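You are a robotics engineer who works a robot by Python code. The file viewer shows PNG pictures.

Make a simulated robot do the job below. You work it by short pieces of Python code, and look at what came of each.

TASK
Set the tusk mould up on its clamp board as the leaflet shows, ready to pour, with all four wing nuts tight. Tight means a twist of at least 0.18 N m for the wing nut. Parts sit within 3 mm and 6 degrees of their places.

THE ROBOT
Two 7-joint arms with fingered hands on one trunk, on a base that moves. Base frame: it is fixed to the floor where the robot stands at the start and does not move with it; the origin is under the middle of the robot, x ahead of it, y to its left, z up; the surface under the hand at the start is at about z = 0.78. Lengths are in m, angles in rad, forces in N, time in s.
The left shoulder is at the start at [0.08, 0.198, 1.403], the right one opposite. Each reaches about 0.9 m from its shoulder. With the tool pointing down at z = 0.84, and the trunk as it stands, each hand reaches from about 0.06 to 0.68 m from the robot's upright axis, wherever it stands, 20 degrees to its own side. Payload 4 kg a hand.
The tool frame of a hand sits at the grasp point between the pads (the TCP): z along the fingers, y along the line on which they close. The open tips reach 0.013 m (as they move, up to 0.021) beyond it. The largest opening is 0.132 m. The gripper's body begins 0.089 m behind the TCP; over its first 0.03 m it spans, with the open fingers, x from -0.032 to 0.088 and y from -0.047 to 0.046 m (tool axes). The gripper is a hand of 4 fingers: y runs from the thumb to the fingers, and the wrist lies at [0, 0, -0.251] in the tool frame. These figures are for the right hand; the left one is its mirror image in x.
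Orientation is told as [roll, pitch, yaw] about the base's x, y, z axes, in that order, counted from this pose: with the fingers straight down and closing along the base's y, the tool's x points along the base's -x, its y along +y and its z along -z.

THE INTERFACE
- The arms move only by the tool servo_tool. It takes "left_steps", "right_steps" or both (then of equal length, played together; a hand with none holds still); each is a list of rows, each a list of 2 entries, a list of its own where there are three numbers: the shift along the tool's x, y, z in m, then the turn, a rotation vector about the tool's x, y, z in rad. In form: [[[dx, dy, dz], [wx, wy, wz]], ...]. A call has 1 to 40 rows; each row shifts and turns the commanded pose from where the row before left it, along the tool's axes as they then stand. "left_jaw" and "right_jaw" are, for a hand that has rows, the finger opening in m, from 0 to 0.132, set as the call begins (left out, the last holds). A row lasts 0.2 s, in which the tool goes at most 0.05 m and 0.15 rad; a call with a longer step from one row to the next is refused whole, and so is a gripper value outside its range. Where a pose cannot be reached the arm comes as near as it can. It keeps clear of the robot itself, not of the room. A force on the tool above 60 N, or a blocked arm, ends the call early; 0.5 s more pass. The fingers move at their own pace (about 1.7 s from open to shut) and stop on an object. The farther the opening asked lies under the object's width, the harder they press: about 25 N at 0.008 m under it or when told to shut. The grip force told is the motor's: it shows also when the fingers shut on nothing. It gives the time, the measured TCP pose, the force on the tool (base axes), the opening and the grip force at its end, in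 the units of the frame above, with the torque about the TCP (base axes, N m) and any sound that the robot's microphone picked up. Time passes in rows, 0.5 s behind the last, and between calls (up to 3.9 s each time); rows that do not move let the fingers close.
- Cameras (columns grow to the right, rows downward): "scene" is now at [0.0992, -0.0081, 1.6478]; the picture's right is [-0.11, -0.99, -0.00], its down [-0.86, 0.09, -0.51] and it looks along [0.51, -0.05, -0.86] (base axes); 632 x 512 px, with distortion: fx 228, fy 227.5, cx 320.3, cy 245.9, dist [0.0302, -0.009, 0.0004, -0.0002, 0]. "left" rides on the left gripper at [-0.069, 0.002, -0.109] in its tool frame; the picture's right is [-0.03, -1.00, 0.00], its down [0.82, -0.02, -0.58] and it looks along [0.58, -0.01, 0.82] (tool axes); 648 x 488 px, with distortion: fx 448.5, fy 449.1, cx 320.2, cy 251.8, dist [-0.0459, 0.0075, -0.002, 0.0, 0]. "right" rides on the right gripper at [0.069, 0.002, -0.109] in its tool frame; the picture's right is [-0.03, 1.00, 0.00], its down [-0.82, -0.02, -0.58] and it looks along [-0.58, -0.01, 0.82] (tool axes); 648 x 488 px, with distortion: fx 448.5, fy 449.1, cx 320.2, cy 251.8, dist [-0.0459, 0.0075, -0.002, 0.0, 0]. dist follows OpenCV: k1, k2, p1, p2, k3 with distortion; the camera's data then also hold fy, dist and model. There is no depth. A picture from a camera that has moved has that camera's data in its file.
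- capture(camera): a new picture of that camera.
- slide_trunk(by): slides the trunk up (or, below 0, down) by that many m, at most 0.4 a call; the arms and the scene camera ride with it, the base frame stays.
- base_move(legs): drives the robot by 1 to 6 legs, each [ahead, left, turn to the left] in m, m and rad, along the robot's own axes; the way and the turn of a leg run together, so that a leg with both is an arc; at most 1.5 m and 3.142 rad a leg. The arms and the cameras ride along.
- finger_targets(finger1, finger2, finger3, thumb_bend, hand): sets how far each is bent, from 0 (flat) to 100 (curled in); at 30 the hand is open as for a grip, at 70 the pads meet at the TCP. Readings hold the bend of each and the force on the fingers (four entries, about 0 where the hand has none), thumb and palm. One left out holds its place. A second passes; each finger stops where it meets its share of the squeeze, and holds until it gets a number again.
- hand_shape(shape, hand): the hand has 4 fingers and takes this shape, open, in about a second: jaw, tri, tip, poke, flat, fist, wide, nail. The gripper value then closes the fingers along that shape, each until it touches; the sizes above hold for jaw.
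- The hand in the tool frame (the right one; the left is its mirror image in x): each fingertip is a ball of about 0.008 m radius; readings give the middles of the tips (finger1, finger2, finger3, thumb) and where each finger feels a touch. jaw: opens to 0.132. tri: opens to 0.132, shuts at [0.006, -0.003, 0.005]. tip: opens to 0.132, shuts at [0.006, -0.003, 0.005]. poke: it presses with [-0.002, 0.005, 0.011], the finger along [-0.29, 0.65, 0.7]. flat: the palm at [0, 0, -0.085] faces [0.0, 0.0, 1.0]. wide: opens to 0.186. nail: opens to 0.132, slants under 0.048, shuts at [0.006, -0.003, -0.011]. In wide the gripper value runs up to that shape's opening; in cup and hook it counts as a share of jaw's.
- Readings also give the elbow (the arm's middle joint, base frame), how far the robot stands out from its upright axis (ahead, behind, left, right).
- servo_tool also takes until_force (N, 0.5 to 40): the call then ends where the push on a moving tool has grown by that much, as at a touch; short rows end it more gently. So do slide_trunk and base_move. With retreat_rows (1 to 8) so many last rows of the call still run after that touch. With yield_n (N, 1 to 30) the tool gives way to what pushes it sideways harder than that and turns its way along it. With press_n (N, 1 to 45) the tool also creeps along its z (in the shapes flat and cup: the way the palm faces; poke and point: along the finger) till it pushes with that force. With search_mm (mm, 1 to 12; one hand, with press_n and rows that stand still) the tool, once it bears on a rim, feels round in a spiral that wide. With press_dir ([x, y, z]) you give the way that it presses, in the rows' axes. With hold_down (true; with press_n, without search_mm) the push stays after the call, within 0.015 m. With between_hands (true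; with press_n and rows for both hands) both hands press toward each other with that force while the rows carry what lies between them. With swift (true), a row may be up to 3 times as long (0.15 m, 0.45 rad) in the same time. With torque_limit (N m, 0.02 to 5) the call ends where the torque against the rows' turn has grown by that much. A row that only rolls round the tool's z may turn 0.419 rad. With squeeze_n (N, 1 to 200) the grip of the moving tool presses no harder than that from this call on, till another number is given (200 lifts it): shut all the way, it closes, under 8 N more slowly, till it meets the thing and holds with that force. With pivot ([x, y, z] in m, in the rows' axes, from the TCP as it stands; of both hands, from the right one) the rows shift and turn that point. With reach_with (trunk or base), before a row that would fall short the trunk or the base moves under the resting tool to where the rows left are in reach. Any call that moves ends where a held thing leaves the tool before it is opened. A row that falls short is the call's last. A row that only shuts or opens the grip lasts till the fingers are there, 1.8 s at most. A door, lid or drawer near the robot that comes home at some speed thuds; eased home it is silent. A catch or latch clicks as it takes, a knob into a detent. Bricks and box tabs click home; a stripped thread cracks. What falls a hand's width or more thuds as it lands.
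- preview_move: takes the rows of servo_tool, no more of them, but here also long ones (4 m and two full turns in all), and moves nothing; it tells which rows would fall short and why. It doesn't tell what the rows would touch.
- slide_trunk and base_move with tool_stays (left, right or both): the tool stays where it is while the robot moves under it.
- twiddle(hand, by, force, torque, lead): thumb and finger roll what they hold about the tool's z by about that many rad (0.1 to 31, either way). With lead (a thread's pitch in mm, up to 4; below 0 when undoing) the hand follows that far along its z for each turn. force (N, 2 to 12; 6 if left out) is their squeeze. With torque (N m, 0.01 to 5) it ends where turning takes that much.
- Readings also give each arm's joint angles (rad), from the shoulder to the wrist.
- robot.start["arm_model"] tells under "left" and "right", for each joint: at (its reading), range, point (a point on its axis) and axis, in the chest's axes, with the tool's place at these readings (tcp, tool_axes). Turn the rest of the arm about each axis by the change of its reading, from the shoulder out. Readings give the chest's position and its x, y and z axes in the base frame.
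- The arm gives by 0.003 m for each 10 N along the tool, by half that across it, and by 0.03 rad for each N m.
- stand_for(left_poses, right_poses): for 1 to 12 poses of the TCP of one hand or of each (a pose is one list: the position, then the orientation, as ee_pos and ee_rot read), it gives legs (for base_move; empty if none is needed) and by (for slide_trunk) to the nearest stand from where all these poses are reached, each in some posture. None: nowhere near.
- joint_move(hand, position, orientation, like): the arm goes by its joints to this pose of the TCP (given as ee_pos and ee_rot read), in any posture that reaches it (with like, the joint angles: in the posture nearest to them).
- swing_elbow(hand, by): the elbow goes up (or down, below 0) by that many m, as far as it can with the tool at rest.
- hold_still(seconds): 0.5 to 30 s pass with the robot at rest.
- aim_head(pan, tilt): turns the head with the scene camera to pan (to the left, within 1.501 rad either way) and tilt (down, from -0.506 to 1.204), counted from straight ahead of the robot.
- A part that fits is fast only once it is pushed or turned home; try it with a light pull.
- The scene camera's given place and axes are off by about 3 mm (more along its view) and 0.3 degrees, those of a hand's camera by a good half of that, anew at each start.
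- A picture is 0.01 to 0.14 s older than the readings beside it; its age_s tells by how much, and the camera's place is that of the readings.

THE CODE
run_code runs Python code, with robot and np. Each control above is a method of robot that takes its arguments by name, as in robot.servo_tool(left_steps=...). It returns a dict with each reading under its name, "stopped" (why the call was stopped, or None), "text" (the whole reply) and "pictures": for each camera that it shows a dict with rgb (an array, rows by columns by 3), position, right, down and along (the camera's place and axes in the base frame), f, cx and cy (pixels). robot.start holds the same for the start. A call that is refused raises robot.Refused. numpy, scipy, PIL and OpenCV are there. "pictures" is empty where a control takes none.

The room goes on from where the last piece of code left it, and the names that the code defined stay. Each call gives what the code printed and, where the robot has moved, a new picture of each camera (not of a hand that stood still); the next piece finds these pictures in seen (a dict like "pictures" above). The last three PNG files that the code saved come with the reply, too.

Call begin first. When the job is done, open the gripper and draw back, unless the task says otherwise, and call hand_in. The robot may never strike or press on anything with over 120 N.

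Request:
begin()

```text
The code runs in /workdir/runs/start0.
time: 0.0
left_ee_pos: [0.3854, 0.054, 1.0622]
left_ee_rot: [0.002, -0.001, 0.001]
left_ft_force: [-0.4, 0.0, 0.4]
left_wrist_torque: [0.03, 0.01, 0.0]
left_grip_width: 0.132
left_grasp_force: 0.1
left_shape: jaw
left_bend: [30.0, 30.0, 30.0, 30.0]
left_finger forces: [0.0, 0.0, 0.1, 0.0, 0.0, 0.0]
left_fingertips: [[-0.0178, 0.0741, 0.0048], [0.018, 0.0737, 0.0054], [0.017, -0.0742, 0.0055], [-0.018, -0.0748, 0.0059]]
left_joint angles: [-0.44, -0.7, 1.634, 1.121, 1.871, 2.834, -2.403]
left_elbow: [0.1241, 0.1792, 1.2032]
right_ee_pos: [0.394, -0.3521, 1.0639]
right_ee_rot: [0.0, 0.002, -0.001]
right_ft_force: [-0.4, 1.5, 0.5]
right_wrist_torque: [0.02, 0.03, 0.01]
right_grip_width: 0.1319
right_grasp_force: 0.0
right_shape: jaw
right_bend: [30.0, 30.0, 30.0, 30.0]
right_finger forces: [0.1, 0.0, 0.0, 0.0, 0.1, 0.0]
right_fingertips: [[0.0178, 0.0743, 0.0048], [-0.0179, 0.0732, 0.0055], [-0.0188, -0.0748, 0.0053], [0.0185, -0.0739, 0.0052]]
right_joint angles: [0.463, -0.621, 1.616, 1.061, 1.864, 2.843, -0.169]
right_elbow: [0.1377, -0.223, 1.206]
trunk travel left (down, up): [-0.812, 0.028]
robot x, y, heading: [-0.0018, 0.0007, 0.001]
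stands out: [0.48, 0.275, 0.318, 0.437]
chest position: [0.0021, -0.0008, 1.403]
chest axes: [[1.0, 0.0, -0.0013], [0.0, 1.0, 0.0006], [0.0013, -0.0006, 1.0]]
head pan, tilt: [-0.108, 1.035]
at 0 s; pictures: scene, right, left
```

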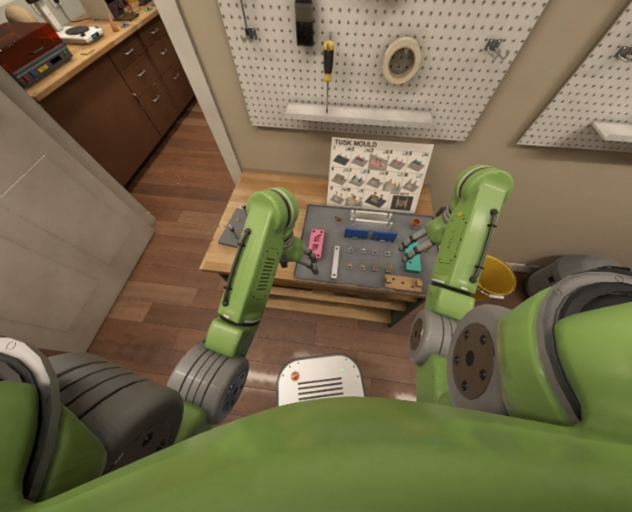

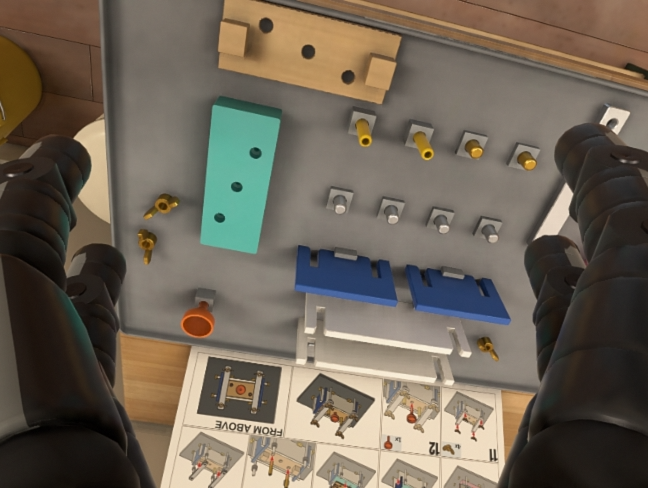

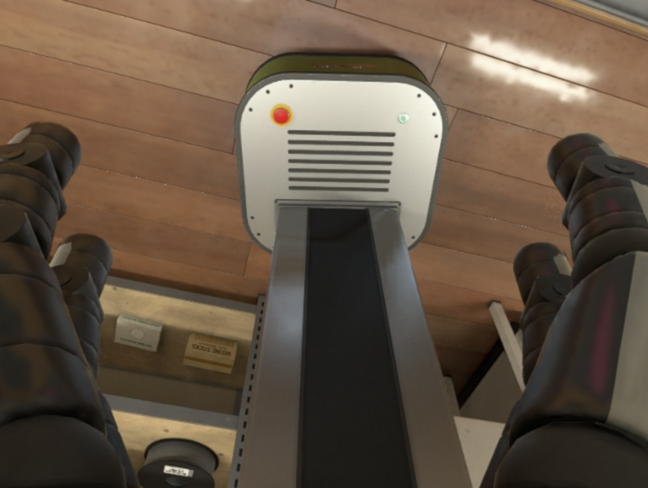

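```python
import os, cv2, json
from PIL import Image
print(os.getcwd(), os.listdir('.'))
s=robot.start
print([k for k in s.keys()])
for c,p in s['pictures'].items():
    print(c,{k:(v if k!='rgb' else v.shape) for k,v in p.items()})
print(json.dumps(s['arm_model'],default=lambda o:o.tolist()))
im=s['pictures']['scene']['rgb']
Image.fromarray(im[120:320,190:470]).resize((1400,1000),Image.LANCZOS).save('a.png')
im=s['pictures']['right']['rgb']
Image.fromarray(im[::-1,::-1]).resize((1296,976),Image.LANCZOS).save('b.png')
```

```text
/workdir/runs/start0 ['now.json', '.link', '.new', '.mark', '.shown', 'printed.txt', 'pics']
['stopped', 'text', 'time', 'left_ee_pos', 'left_ee_rot', 'left_ft_force', 'left_wrist_torque', 'left_grip_width', 'left_grasp_force', 'left_shape', 'left_bend', 'left_finger forces', 'left_fingertips', 'left_joint angles', 'left_elbow', 'right_ee_pos', 'right_ee_rot', 'right_ft_force', 'right_wrist_torque', 'right_grip_width', 'right_grasp_force', 'right_shape', 'right_bend', 'right_finger forces', 'right_fingertips', 'right_joint angles', 'right_elbow', 'trunk travel left (down, up)', 'robot x, y, heading', 'stands out', 'chest position', 'chest axes', 'head pan, tilt', 'pictures', 'arm_model']
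scene {'position': array([ 0.0992, -0.0081,  1.6478]), 'right': array([-1.075e-01, -9.942e-01, -4.000e-04]), 'down': array([-0.8552,  0.0927, -0.51  ]), 'along': array([ 0.5071, -0.0545, -0.8602]), 'f': 228.0, 'cx': 320.3, 'cy': 245.9, 'fy': 227.5, 'dist': array([ 0.0302, -0.009 ,  0.0004, -0.0002,  0.    ]), 'model': 'radial', 'age_s': 0.053, 'rgb': (512, 632, 3)}
right {'position': array([ 0.3257, -0.3521,  1.1724]), 'right': array([2.550e-02, 9.997e-01, 1.000e-04]), 'down': array([ 0.8161, -0.0209,  0.5776]), 'along': array([ 0.5774, -0.0146, -0.8163]), 'f': 448.5, 'cx': 320.2, 'cy': 251.8, 'fy': 449.1, 'dist': array([-0.0459,  0.0075, -0.002 ,  0.    ,  0.    ]), 'model': 'radial', 'age_s': 0.047, 'rgb': (488, 648, 3)}
left {'position': array([0.4534, 0.0561, 1.17  ]), 'right': array([ 2.540e-02, -9.997e-01, -6.000e-04]), 'down': array([-0.8156, -0.021 ,  0.5782]), 'along': array([-0.5781, -0.0142, -0.8159]), 'f': 448.5, 'cx': 320.2, 'cy': 251.8, 'fy': 449.1, 'dist': array([-0.0459,  0.0075, -0.002 ,  0.    ,  0.    ]), 'model': 'radial', 'age_s': 0.027, 'rgb': (488, 648, 3)}
{"left": {"at": [-0.4393, -0.69953, 1.6338, 1.12033, 1.87047, 2.83494, -2.40262], "range": [[-1.8675, 1.8675], [-1.15192, 2.16421], [-0.45379, 1.65806], [0.03491, 2.56563], [-2.86234, 2.86234], [-2.86234, 2.86234], [-3.00197, 3.00197]], "point": [[0.0781, 0.1984, 0.1002], [0.0782, 0.1983, 0.0001], [-0.0195, 0.2442, -0.1285], [0.1222, 0.1776, -0.1992], [0.2156, 0.1338, -0.1855], [0.3817, 0.0557, -0.0887], [0.3818, 0.0557, -0.1587]], "axis": [[-0.0013, 0.0006, 1.0], [-0.4253, -0.9051, 0.0], [-0.4253, -0.9051, 0.0], [-0.4253, -0.9051, 0.0], [-0.8006, 0.3762, -0.4664], [-0.641, 0.5835, 0.4986], [-0.0017, 0.0008, 1.0]], "slides": [false, false, false, false, false, false, false], "tcp": [0.3822, 0.0555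, -0.3401], "tool_axes": [[-1.0, -0.0001, -0.0017], [-0.0001, 1.0, -0.0008], [0.0017, -0.0008, -1.0]]}, "right": {"at": [0.46199, -0.62064, 1.61583, 1.06116, 1.86331, 2.84279, -0.16965], "range": [[-1.8675, 1.8675], [-1.15192, 2.16421], [-0.45379, 1.65806], [0.03491, 2.56563], [-2.86234, 2.86234], [-2.86234, 2.86234], [-3.00197, 3.00197]], "point": [[0.0781, -0.1967, 0.1004], [0.0782, -0.1967, 0.0003], [-0.009, -0.1533, -0.1364], [0.1347, -0.2249, -0.1974], [0.227, -0.2708, -0.1835], [0.3912, -0.3526, -0.0865], [0.3913, -0.3526, -0.1565]], "axis": [[0.0013, -0.0006, -1.0], [-0.4457, -0.8952, -0.0001], [-0.4457, -0.8952, -0.0001], [-0.4457, -0.8952, -0.0001], [0.7911, -0.3939, 0.4679], [0.8543, -0.1464, -0.4987], [0.0016, -0.0005, -1.0]], "slides": [false, false, false, false, false, false, false], "tcp": [0.3916, -0.3527, -0.3378], "tool_axes": [[-1.0, 0.0, -0.0016], [0.0, 1.0, -0.0005], [0.0016, -0.0005, -1.0]]}}
at 0 s; pictures: a.png, b.png
```

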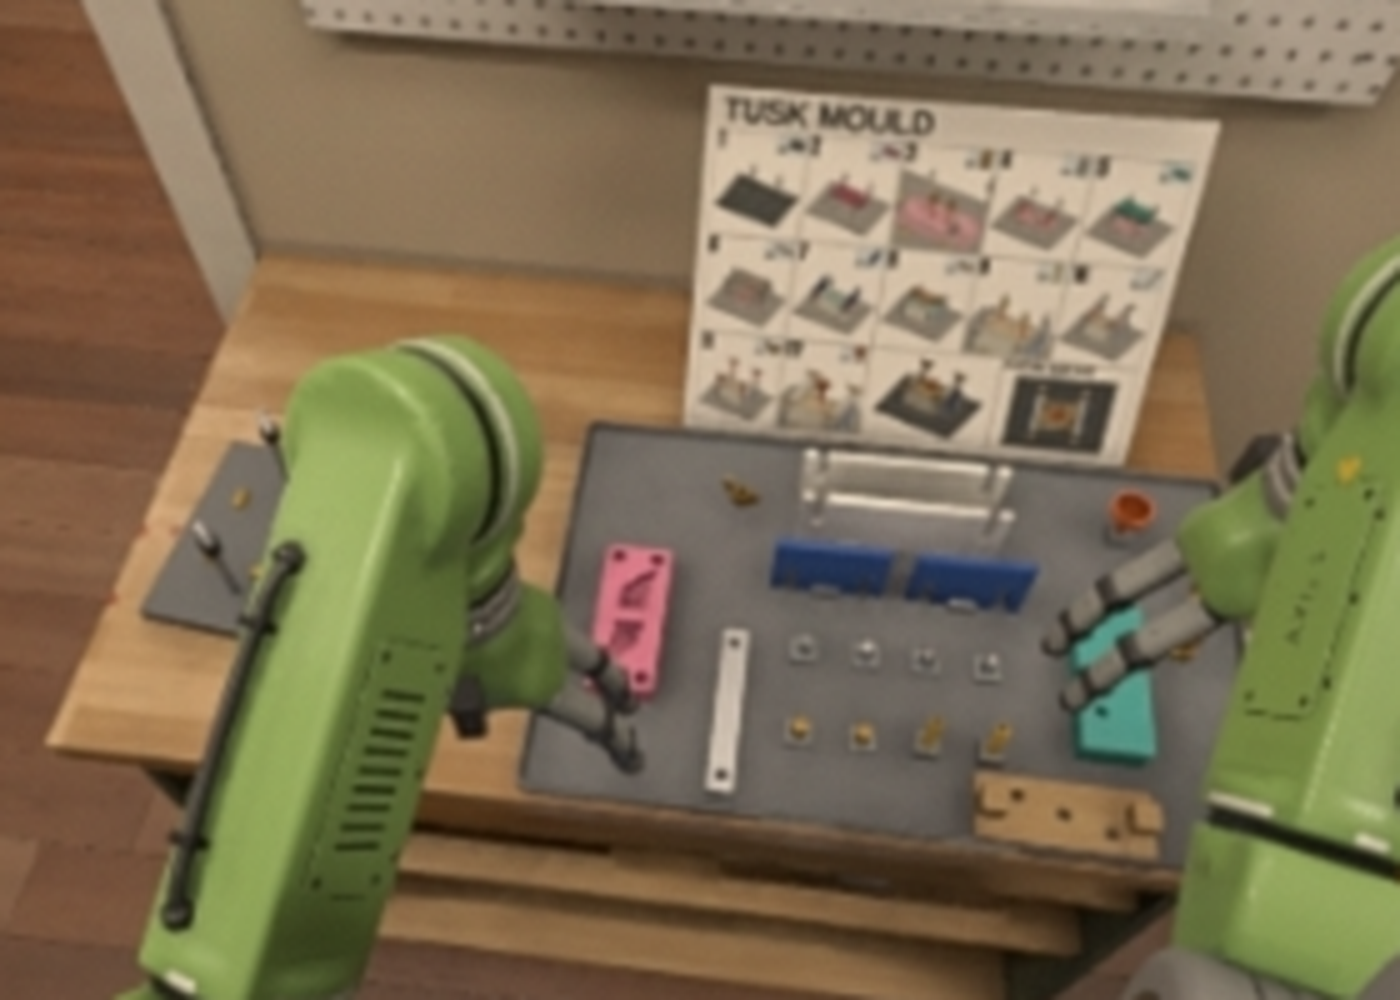

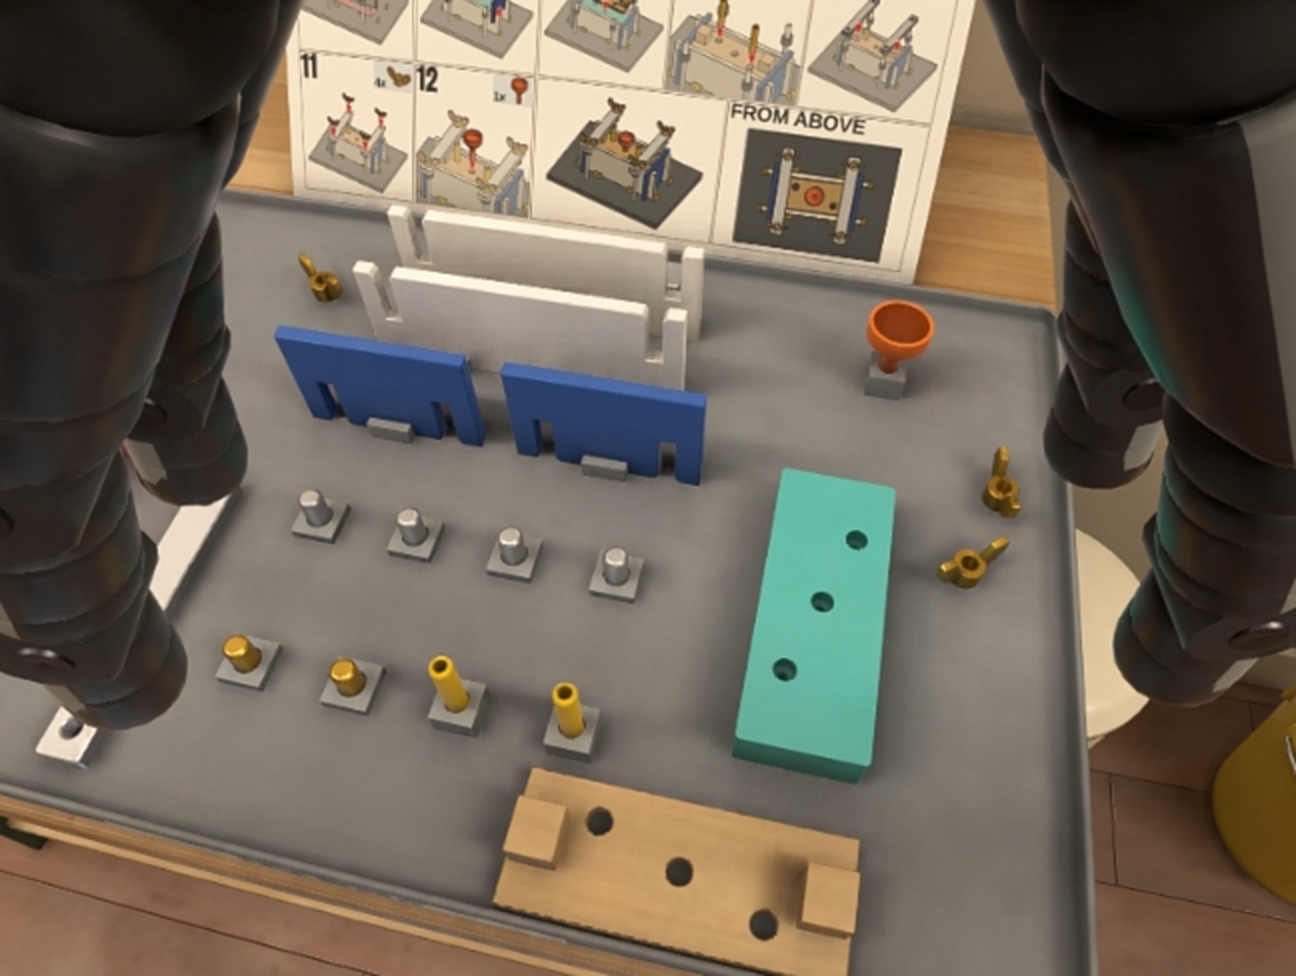

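```python
from scipy.spatial.transform import Rotation as Rot
np.set_printoptions(precision=4,suppress=True,linewidth=160)
R0=np.diag([-1.,1,-1])
def rpy2R(r): return Rot.from_euler('xyz',r).as_matrix()@R0
def R2rpy(R): return Rot.from_matrix(R@R0.T).as_euler('xyz')
def RD(r=0,p=0,y=0): return rpy2R(np.radians([r,p,y]))
ST=dict(robot.start)
def upd(r):
    for k,v in r.items():
        if k!='pictures': ST[k]=v
    return r
def pose(h): return np.array(ST[h+'_ee_pos'],float), rpy2R(ST[h+'_ee_rot'])
def rows_to(p0,Ra,p1,Rb,step=0.04,astep=0.13,n=None):
    rv=Rot.from_matrix(Ra.T@Rb).as_rotvec()
    d=np.array(p1,float)-p0
    if n is None: n=max(1,int(np.ceil(np.linalg.norm(d)/step-1e-9)),int(np.ceil(np.linalg.norm(rv)/astep-1e-9)))
    rows=[];R=Ra.copy();dR=Rot.from_rotvec(rv/n).as_matrix()
    for i in range(n):
        rows.append([list(map(float,R.T@d/n)),list(map(float,rv/n))]);R=R@dR
    return rows
def show(h,r=None):
    r=r or ST
    print(h,'t=%.1f'%r['time'],'pos',np.array(r[h+'_ee_pos']),'rot',np.degrees(r[h+'_ee_rot']).round(1),'F',r[h+'_ft_force'],'T',r[h+'_wrist_torque'],'w',r[h+'_grip_width'],'g',r[h+'_grasp_force'],'stop',r['stopped'])
def prev(h,p,R=None):
    p0,Ra=pose(h); R=Ra if R is None else R
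    r=robot.preview_move(**{h+'_steps':rows_to(p0,Ra,p,R)[:40]}); print(r['text']); return r
def mv(h,p=None,R=None,jaw=None,step=0.04,astep=0.13,quiet=False,extra=0,**kw):
    p0,Ra=pose(h); R=Ra if R is None else R; p=p0 if p is None else np.array(p,float)
    rows=rows_to(p0,Ra,p,R,step,astep)+[[[0,0,0],[0,0,0]]]*extra
    if jaw is not None: kw[h+'_jaw']=jaw
    while rows:
        r=upd(robot.servo_tool(**{h+'_steps':rows[:40]},**kw)); rows=rows[40:]
        if r['stopped']: break
    if not quiet: show(h)
    return r
def Kof(c): return np.array([[c['f'],0,c['cx']],[0,c['fy'],c['cy']],[0,0,1.]])
def Rc(c):
    M=np.array([c['right'],c['down'],c['along']],float); U,_,V=np.linalg.svd(M); return U@V
def ray(c,uv):
    x=cv2.undistortPoints(np.array(uv,float).reshape(-1,1,2),Kof(c),np.array(c['dist'],float)).reshape(-1,2)
    d=np.c_[x,np.ones(len(x))]@Rc(c); return d/np.linalg.norm(d,axis=1,keepdims=True)
def onz(c,uv,z):
    d=ray(c,uv);o=np.array(c['position']);t=(z-o[2])/d[:,2];return np.squeeze(o+d*t[:,None])
def proj(c,P):
    P=np.array(P,float).reshape(-1,3);X=(P-c['position'])@Rc(c).T
    uv,_=cv2.projectPoints(X,np.zeros(3),np.zeros(3),Kof(c),np.array(c['dist'],float));return np.squeeze(uv)
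def tri(obs):
    A=np.zeros((3,3));b=np.zeros(3)
    for c,uv in obs:
        d=ray(c,uv)[0];M=np.eye(3)-np.outer(d,d);A+=M;b+=M@c['position']
    P=np.linalg.solve(A,b);return P,[np.round(proj(c,P)-uv,1) for c,uv in obs]
PIC={}
def cap(cam,name=None):
    r=robot.capture(camera=cam); c=r['pictures'][cam]
    if name: PIC[name]=c
    return c
def save(im,fn,s=1):
    I=Image.fromarray(np.ascontiguousarray(im))
    if s!=1: I=I.resize((int(I.width*s),int(I.height*s)),Image.LANCZOS)
    I.save(fn)
PIC['r0']=s['pictures']['right'];PIC['s0']=s['pictures']['scene']
c=PIC['s0']
for n,uv in dict(trayFL=(295,276),trayBL=(308,205),trayBR=(433,217),leafBL=(327,204),leafBR=(416,212),board=(219,243),board2=(237,208),tableFL=(200,269),tableBL=(242,171)).items(): print(n,onz(c,uv,0.78))
print(tri([(PIC['s0'],(190+1133/5,120+510/5)),(PIC['r0'],(647-900/2,487-325/2))]))
print(tri([(PIC['s0'],(190+1065/5,120+814/5)),(PIC['r0'],(647-679/2,487-871/2))]))
print(tri([(PIC['s0'],(190+1060/5,120+414/5)),(PIC['r0'],(647-815/2,487-196/2))]))
```

```text
trayFL [0.479  0.0555 0.78  ]
trayBL [ 0.8518 -0.0279  0.78  ]
trayBR [ 0.7122 -0.6124  0.78  ]
leafBL [ 0.848  -0.1222  0.78  ]
leafBR [ 0.7506 -0.5427  0.78  ]
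board [0.6741 0.3818 0.78  ]
board2 [0.8692 0.3183 0.78  ]
tableFL [0.5537 0.4443 0.78  ]
tableBL [1.1304 0.3105 0.78  ]
(array([ 0.6479, -0.4874,  0.843 ]), [array([-0.2,  0.2]), array([-0.9,  1. ])])
(array([ 0.3962, -0.3642,  0.8045]), [array([-0.2, -0.4]), array([-0.8, -2.1])])
(array([ 0.7728, -0.4632,  0.8282]), [array([-0.4,  0.4]), array([-1.4,  1.6])])
at 0 s; pictures: none, as the robot has not moved
```

```python
prev('right',[0.55,-0.28,1.05],RD(0,-25,-12))
r=mv('right',[0.55,-0.28,1.05],RD(0,-25,-12))
c=cap('right','leaf0');save(c['rgb'][::-1,::-1],'a.png',2)
print(r['text'])
```

```text
every row is in reach
right fingertips at the last pose, as now bent (base frame): [[0.551, -0.206, 1.038], [0.582, -0.212, 1.053], [0.552, -0.357, 1.053], [0.52, -0.35, 1.038]]
right t=2.2 pos [ 0.5478 -0.2827  1.0482] rot [ -0.1 -25.1 -12.1] F [-0.5, -0.8, 0.4] T [-0.03, 0.05, -0.02] w 0.1319 g 0.0 stop None
time: 2.2
left_ee_pos: [0.3856, 0.0542, 1.0624]
left_ee_rot: [0.002, 0.001, 0.001]
left_ft_force: [0.4, -0.2, -0.7]
left_wrist_torque: [-0.01, 0.01, 0.03]
left_grip_width: 0.132
left_grasp_force: 0.0
left_shape: jaw
left_bend: [30.0, 30.0, 30.0, 30.0]
left_finger forces: [0.0, 0.0, 0.0, 0.1, 0.1, 0.0]
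left_fingertips: [[-0.0178, 0.0741, 0.0048], [0.018, 0.0737, 0.0054], [0.017, -0.0742, 0.0055], [-0.018, -0.0748, 0.0059]]
left_joint angles: [-0.44, -0.714, 1.679, 1.093, 1.855, 2.852, -2.417]
left_elbow: [0.1241, 0.1792, 1.2032]
right_ee_pos: [0.5478, -0.2827, 1.0482]
right_ee_rot: [-0.001, -0.438, -0.211]
right_ft_force: [-0.5, -0.8, 0.4]
right_wrist_torque: [-0.03, 0.05, -0.02]
right_grip_width: 0.1319
right_grasp_force: 0.0
right_shape: jaw
right_bend: [30.0, 30.0, 30.0, 30.0]
right_finger forces: [0.0, 0.1, 0.0, 0.1, 0.0, 0.0]
right_fingertips: [[0.0178, 0.0743, 0.0048], [-0.0179, 0.0732, 0.0055], [-0.0188, -0.0748, 0.0053], [0.0185, -0.0739, 0.0052]]
right_joint angles: [0.168, -0.237, 0.948, 1.48, 2.358, 2.18, 0.841]
right_elbow: [0.1767, -0.2167, 1.1297]
right joints allow a turn about the tool's z of: [2.269, -4.014]
trunk travel left (down, up): [-0.812, 0.028]
robot x, y, heading: [-0.0018, 0.0007, 0.001]
stands out: [0.594, 0.275, 0.319, 0.369]
chest position: [0.0024, -0.0014, 1.3948]
chest axes: [[1.0, 0.0, -0.0017], [0.0, 1.0, 0.0004], [0.0017, -0.0004, 1.0]]
head pan, tilt: [-0.108, 1.035]
at 2 s; pictures: scene, right, a.png
```

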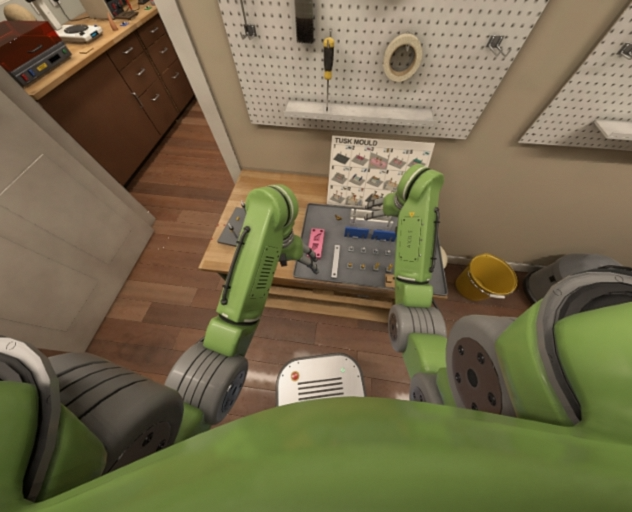

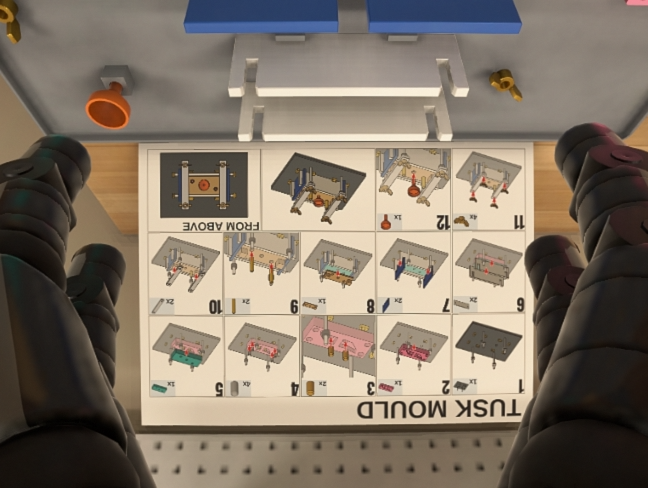

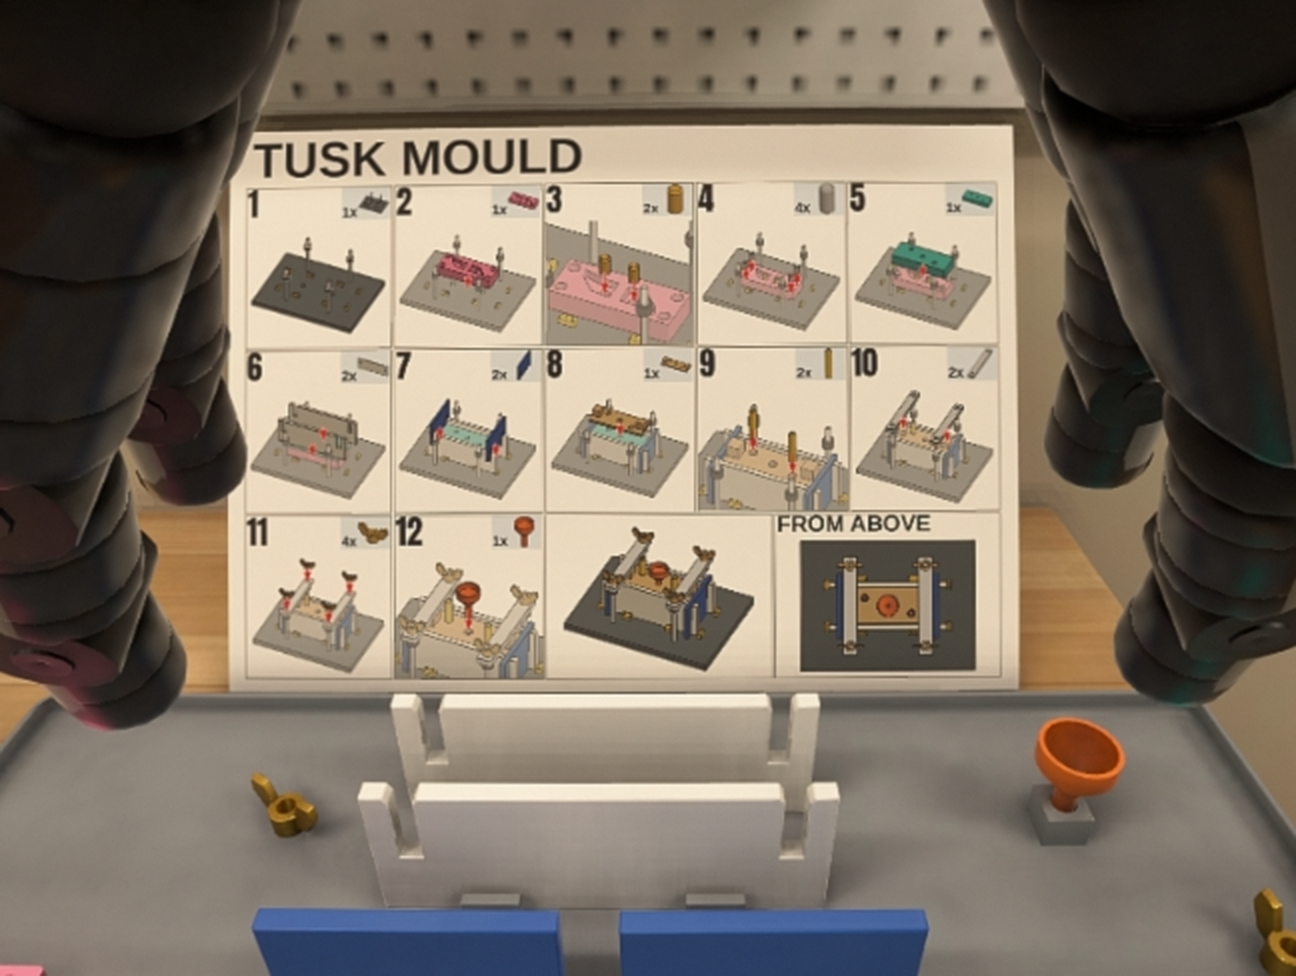

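```python
def F2(u,v,s=2): return (647-(u+0.5)/s+0.5, 487-(v+0.5)/s+0.5)
c=PIC['leaf0'];print(c['position'],c['along'])
TR,e=tri([(c,F2(1014,126)),(PIC['s0'],(190+1220/5,120+123/5))]);print(TR,e)
BR,e=tri([(c,F2(1018,689)),(PIC['r0'],F2(915,284))]);print(BR,e)
BL,e=tri([(c,F2(229,690)),(PIC['r0'],F2(294,194))]);print(BL,e)
ex=(BR-BL)/np.linalg.norm(BR-BL);up=(TR-BR);up/=np.linalg.norm(up);print(ex,up,np.linalg.norm(BR-BL),np.linalg.norm(TR-BR))
nl=np.cross(ex,up);print(nl)
```

```text
[ 0.4419 -0.259   1.1181] [ 0.8468 -0.1958 -0.4945]
[ 0.8917 -0.5664  1.0416] [array([-0.4, -0. ]), array([-0.1, -0. ])]
[ 0.7458 -0.5288  0.7778] [array([-0. ,  0.3]), array([ 0.1, -0.3])]
[ 0.8459 -0.1142  0.7801] [array([-0. ,  0.1]), array([ 0. , -0.1])]
[-0.2346 -0.9721 -0.0053] [ 0.4803 -0.1237  0.8684] 0.4264877492845757 0.3037913174449817
[-0.8448  0.2012  0.4959]
at 2 s; pictures: none, as the robot has not moved
```

```python
CAMR=np.array([0.069,0.002,-0.109]);CAML=np.array([-0.069,0.002,-0.109])
def leafpose(a,b,dist=0.22,pitch=-22):
    R=RD(0,pitch,-13.6); T=BL+ex*a+up*b
    al=R@np.array([-0.58,-0.01,0.82]);al/=np.linalg.norm(al)
    return T-al*dist-R@CAMR,R
for a,b in [(0.09,0.22),(0.33,0.22),(0.33,0.07)]:
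    p,R=leafpose(a,b);print(p);prev('right',p,R)
```

```text
[ 0.8525 -0.2099  1.0144]
right hand would fall short: row 7, 8 (row 7: the arm is stretched; short by 0.011 m and 0.0 rad; no clear posture reaches the last pose from here; it does with the base 0.1 m ahead and 0.0 to the left; with reach_with the robot looks for a place from which the rows are in reach)
right fingertips at the last pose, as now bent (base frame): [[0.856, -0.132, 1.005], [0.889, -0.139, 1.019], [0.855, -0.283, 1.019], [0.822, -0.276, 1.005]]
[ 0.7962 -0.4432  1.0131]
right hand would fall short: row 8 (row 8: joint 5 at its end (1 is at the shoulder); short by 0.033 m and 0.0 rad; no clear posture reaches the last pose from here; it does with the base 0.1 m ahead and 0.0 to the left; with reach_with the robot looks for a place from which the rows are in reach)
right fingertips at the last pose, as now bent (base frame): [[0.801, -0.365, 1.004], [0.833, -0.373, 1.017], [0.799, -0.517, 1.017], [0.766, -0.509, 1.004]]
[ 0.7241 -0.4246  0.8828]
right hand would fall short: row 8 (row 8: joint 5 at its end (1 is at the shoulder); short by 0.012 m and 0.0 rad; the last pose is in reach with the trunk moved by -0.05 m; with reach_with the robot looks for a place from which the rows are in reach)
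right fingertips at the last pose, as now bent (base frame): [[0.729, -0.347, 0.874], [0.761, -0.354, 0.887], [0.727, -0.498, 0.887], [0.694, -0.491, 0.873]]
at 2 s; pictures: scene
```

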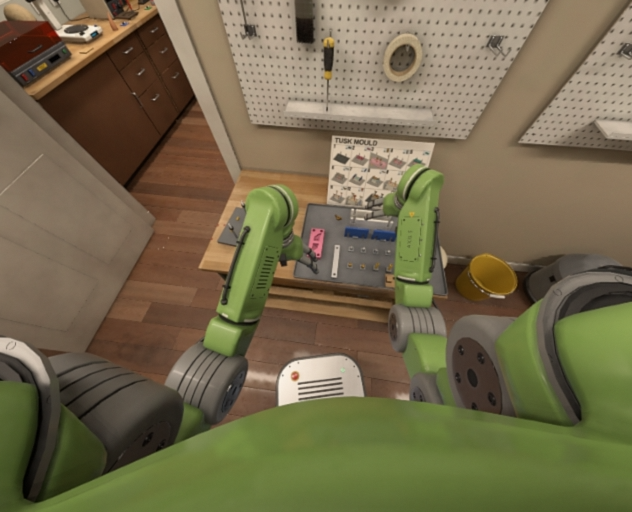

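```python
c=PIC['s0']
for z in (0.2,0.3,0.4): print(z,onz(c,(320,355),z))
print(onz(c,(300,303),0.2),onz(c,(300,310),0.0))
r=upd(robot.base_move(legs=[[0,0,-0.237],[0.09,0,0]]));print(r['text'])
```

```text
0.2 [ 0.2304 -0.02    0.2   ]
0.3 [ 0.2213 -0.0192  0.3   ]
0.4 [ 0.2123 -0.0184  0.4   ]
[0.5426 0.0755 0.2   ] [0.5531 0.0901 0.    ]
time: 4.9
left_ee_pos: [0.4772, -0.0593, 1.0585]
left_ee_rot: [0.0, 0.004, -0.235]
left_ft_force: [-0.2, 0.3, 0.4]
left_wrist_torque: [0.0, -0.03, -0.04]
left_grip_width: 0.132
left_grasp_force: 0.0
left_shape: jaw
left_bend: [30.0, 30.0, 30.0, 30.0]
left_finger forces: [0.0, 0.1, 0.1, 0.0, 0.0, 0.0]
left_fingertips: [[-0.0178, 0.0741, 0.0048], [0.018, 0.0737, 0.0054], [0.017, -0.0742, 0.0055], [-0.018, -0.0748, 0.0059]]
left_joint angles: [-0.44, -0.714, 1.674, 1.096, 1.857, 2.85, -2.416]
left_elbow: [0.2513, 0.121, 1.2014]
right_ee_pos: [0.5578, -0.4226, 1.0468]
right_ee_rot: [-0.002, -0.436, -0.444]
right_ft_force: [-0.1, -0.1, 1.0]
right_wrist_torque: [0.04, 0.0, -0.03]
right_grip_width: 0.1319
right_grasp_force: 0.0
right_shape: jaw
right_bend: [30.0, 30.0, 30.0, 30.0]
right_finger forces: [0.1, 0.1, 0.0, 0.1, 0.1, 0.0]
right_fingertips: [[0.0178, 0.0743, 0.0048], [-0.0179, 0.0732, 0.0055], [-0.0188, -0.0748, 0.0053], [0.0185, -0.0739, 0.0052]]
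right_joint angles: [0.168, -0.239, 0.949, 1.482, 2.356, 2.182, 0.84]
right_elbow: [0.2091, -0.2713, 1.1258]
trunk travel left (down, up): [-0.805, 0.035]
robot x, y, heading: [0.0881, -0.0208, -0.231]
stands out: [0.595, 0.275, 0.319, 0.369]
chest position: [0.0942, -0.0241, 1.3958]
chest axes: [[0.9728, -0.2318, -0.004], [0.2318, 0.9728, 0.0005], [0.0037, -0.0014, 1.0]]
head pan, tilt: [-0.108, 1.035]
at 5 s; pictures: scene, right, left
```

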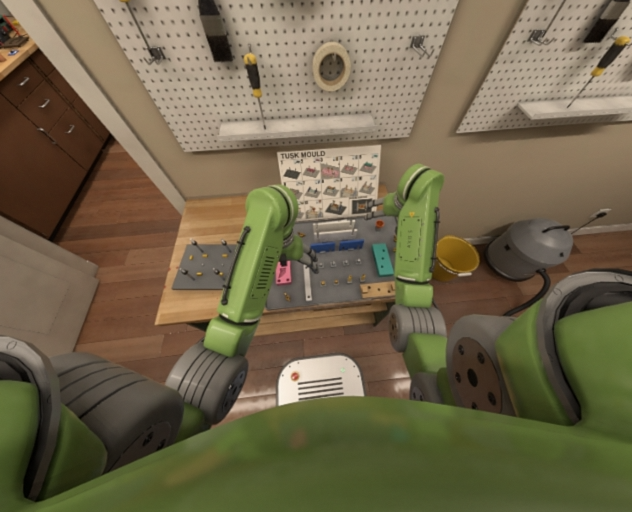

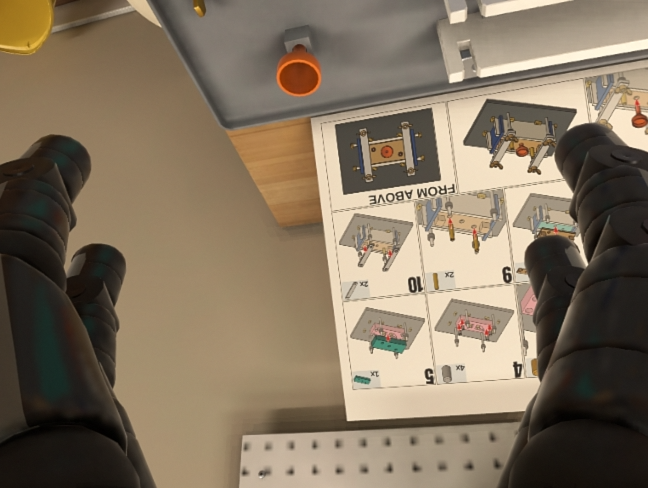

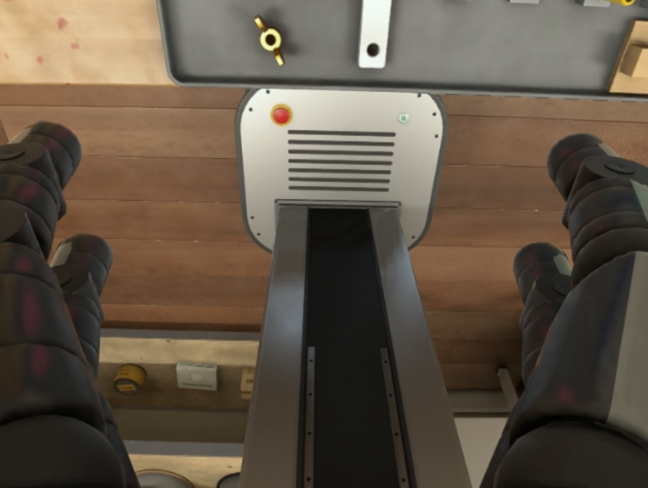

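```python
def rect(c,O,e1,e2,a0,a1,b0,b1,res):
    A,B=np.meshgrid(np.arange(a0,a1,res),np.arange(b1,b0,-res))
    P=O+A[...,None]*e1+B[...,None]*e2
    uv=proj(c,P.reshape(-1,3)).reshape(A.shape+(2,)).astype(np.float32)
    return cv2.remap(c['rgb'],uv[...,0],uv[...,1],cv2.INTER_CUBIC)
mv('right',[0.66,-0.36,1.05],RD(0,-22,-13.6))
for i,a in enumerate((0.34,0.215,0.09)):
    p,R=leafpose(a,0.19,0.21)
    r=mv('right',p,R)
    c=cap('right','lu%d'%i);save(c['rgb'][::-1,::-1][:,90:560],'abc'[i]+'.png',3)
```

```text
right t=6.0 pos [ 0.6589 -0.3594  1.052 ] rot [  0.1 -21.8 -13.6] F [0.9, 0.2, 0.3] T [0.0, -0.02, 0.01] w 0.1319 g 0.0 stop None
right t=7.7 pos [ 0.7861 -0.454   0.9819] rot [  0.1 -22.1 -13.8] F [0.8, 0.9, 0.0] T [-0.04, 0.02, -0.01] w 0.1319 g 0.1 stop None
right t=8.9 pos [ 0.8195 -0.3273  0.9831] rot [ -0.1 -22.2 -13.6] F [0.1, -0.5, -0.3] T [0.02, -0.01, 0.01] w 0.1319 g 0.2 stop None
right t=10.1 pos [ 0.8356 -0.2484  0.9824] rot [  0.1 -22.1 -13.8] F [0.1, -0.8, 0.8] T [0.01, -0.03, 0.01] w 0.1319 g 0.0 stop None
at 10 s; pictures: scene, right, a.png, b.png, c.png
```

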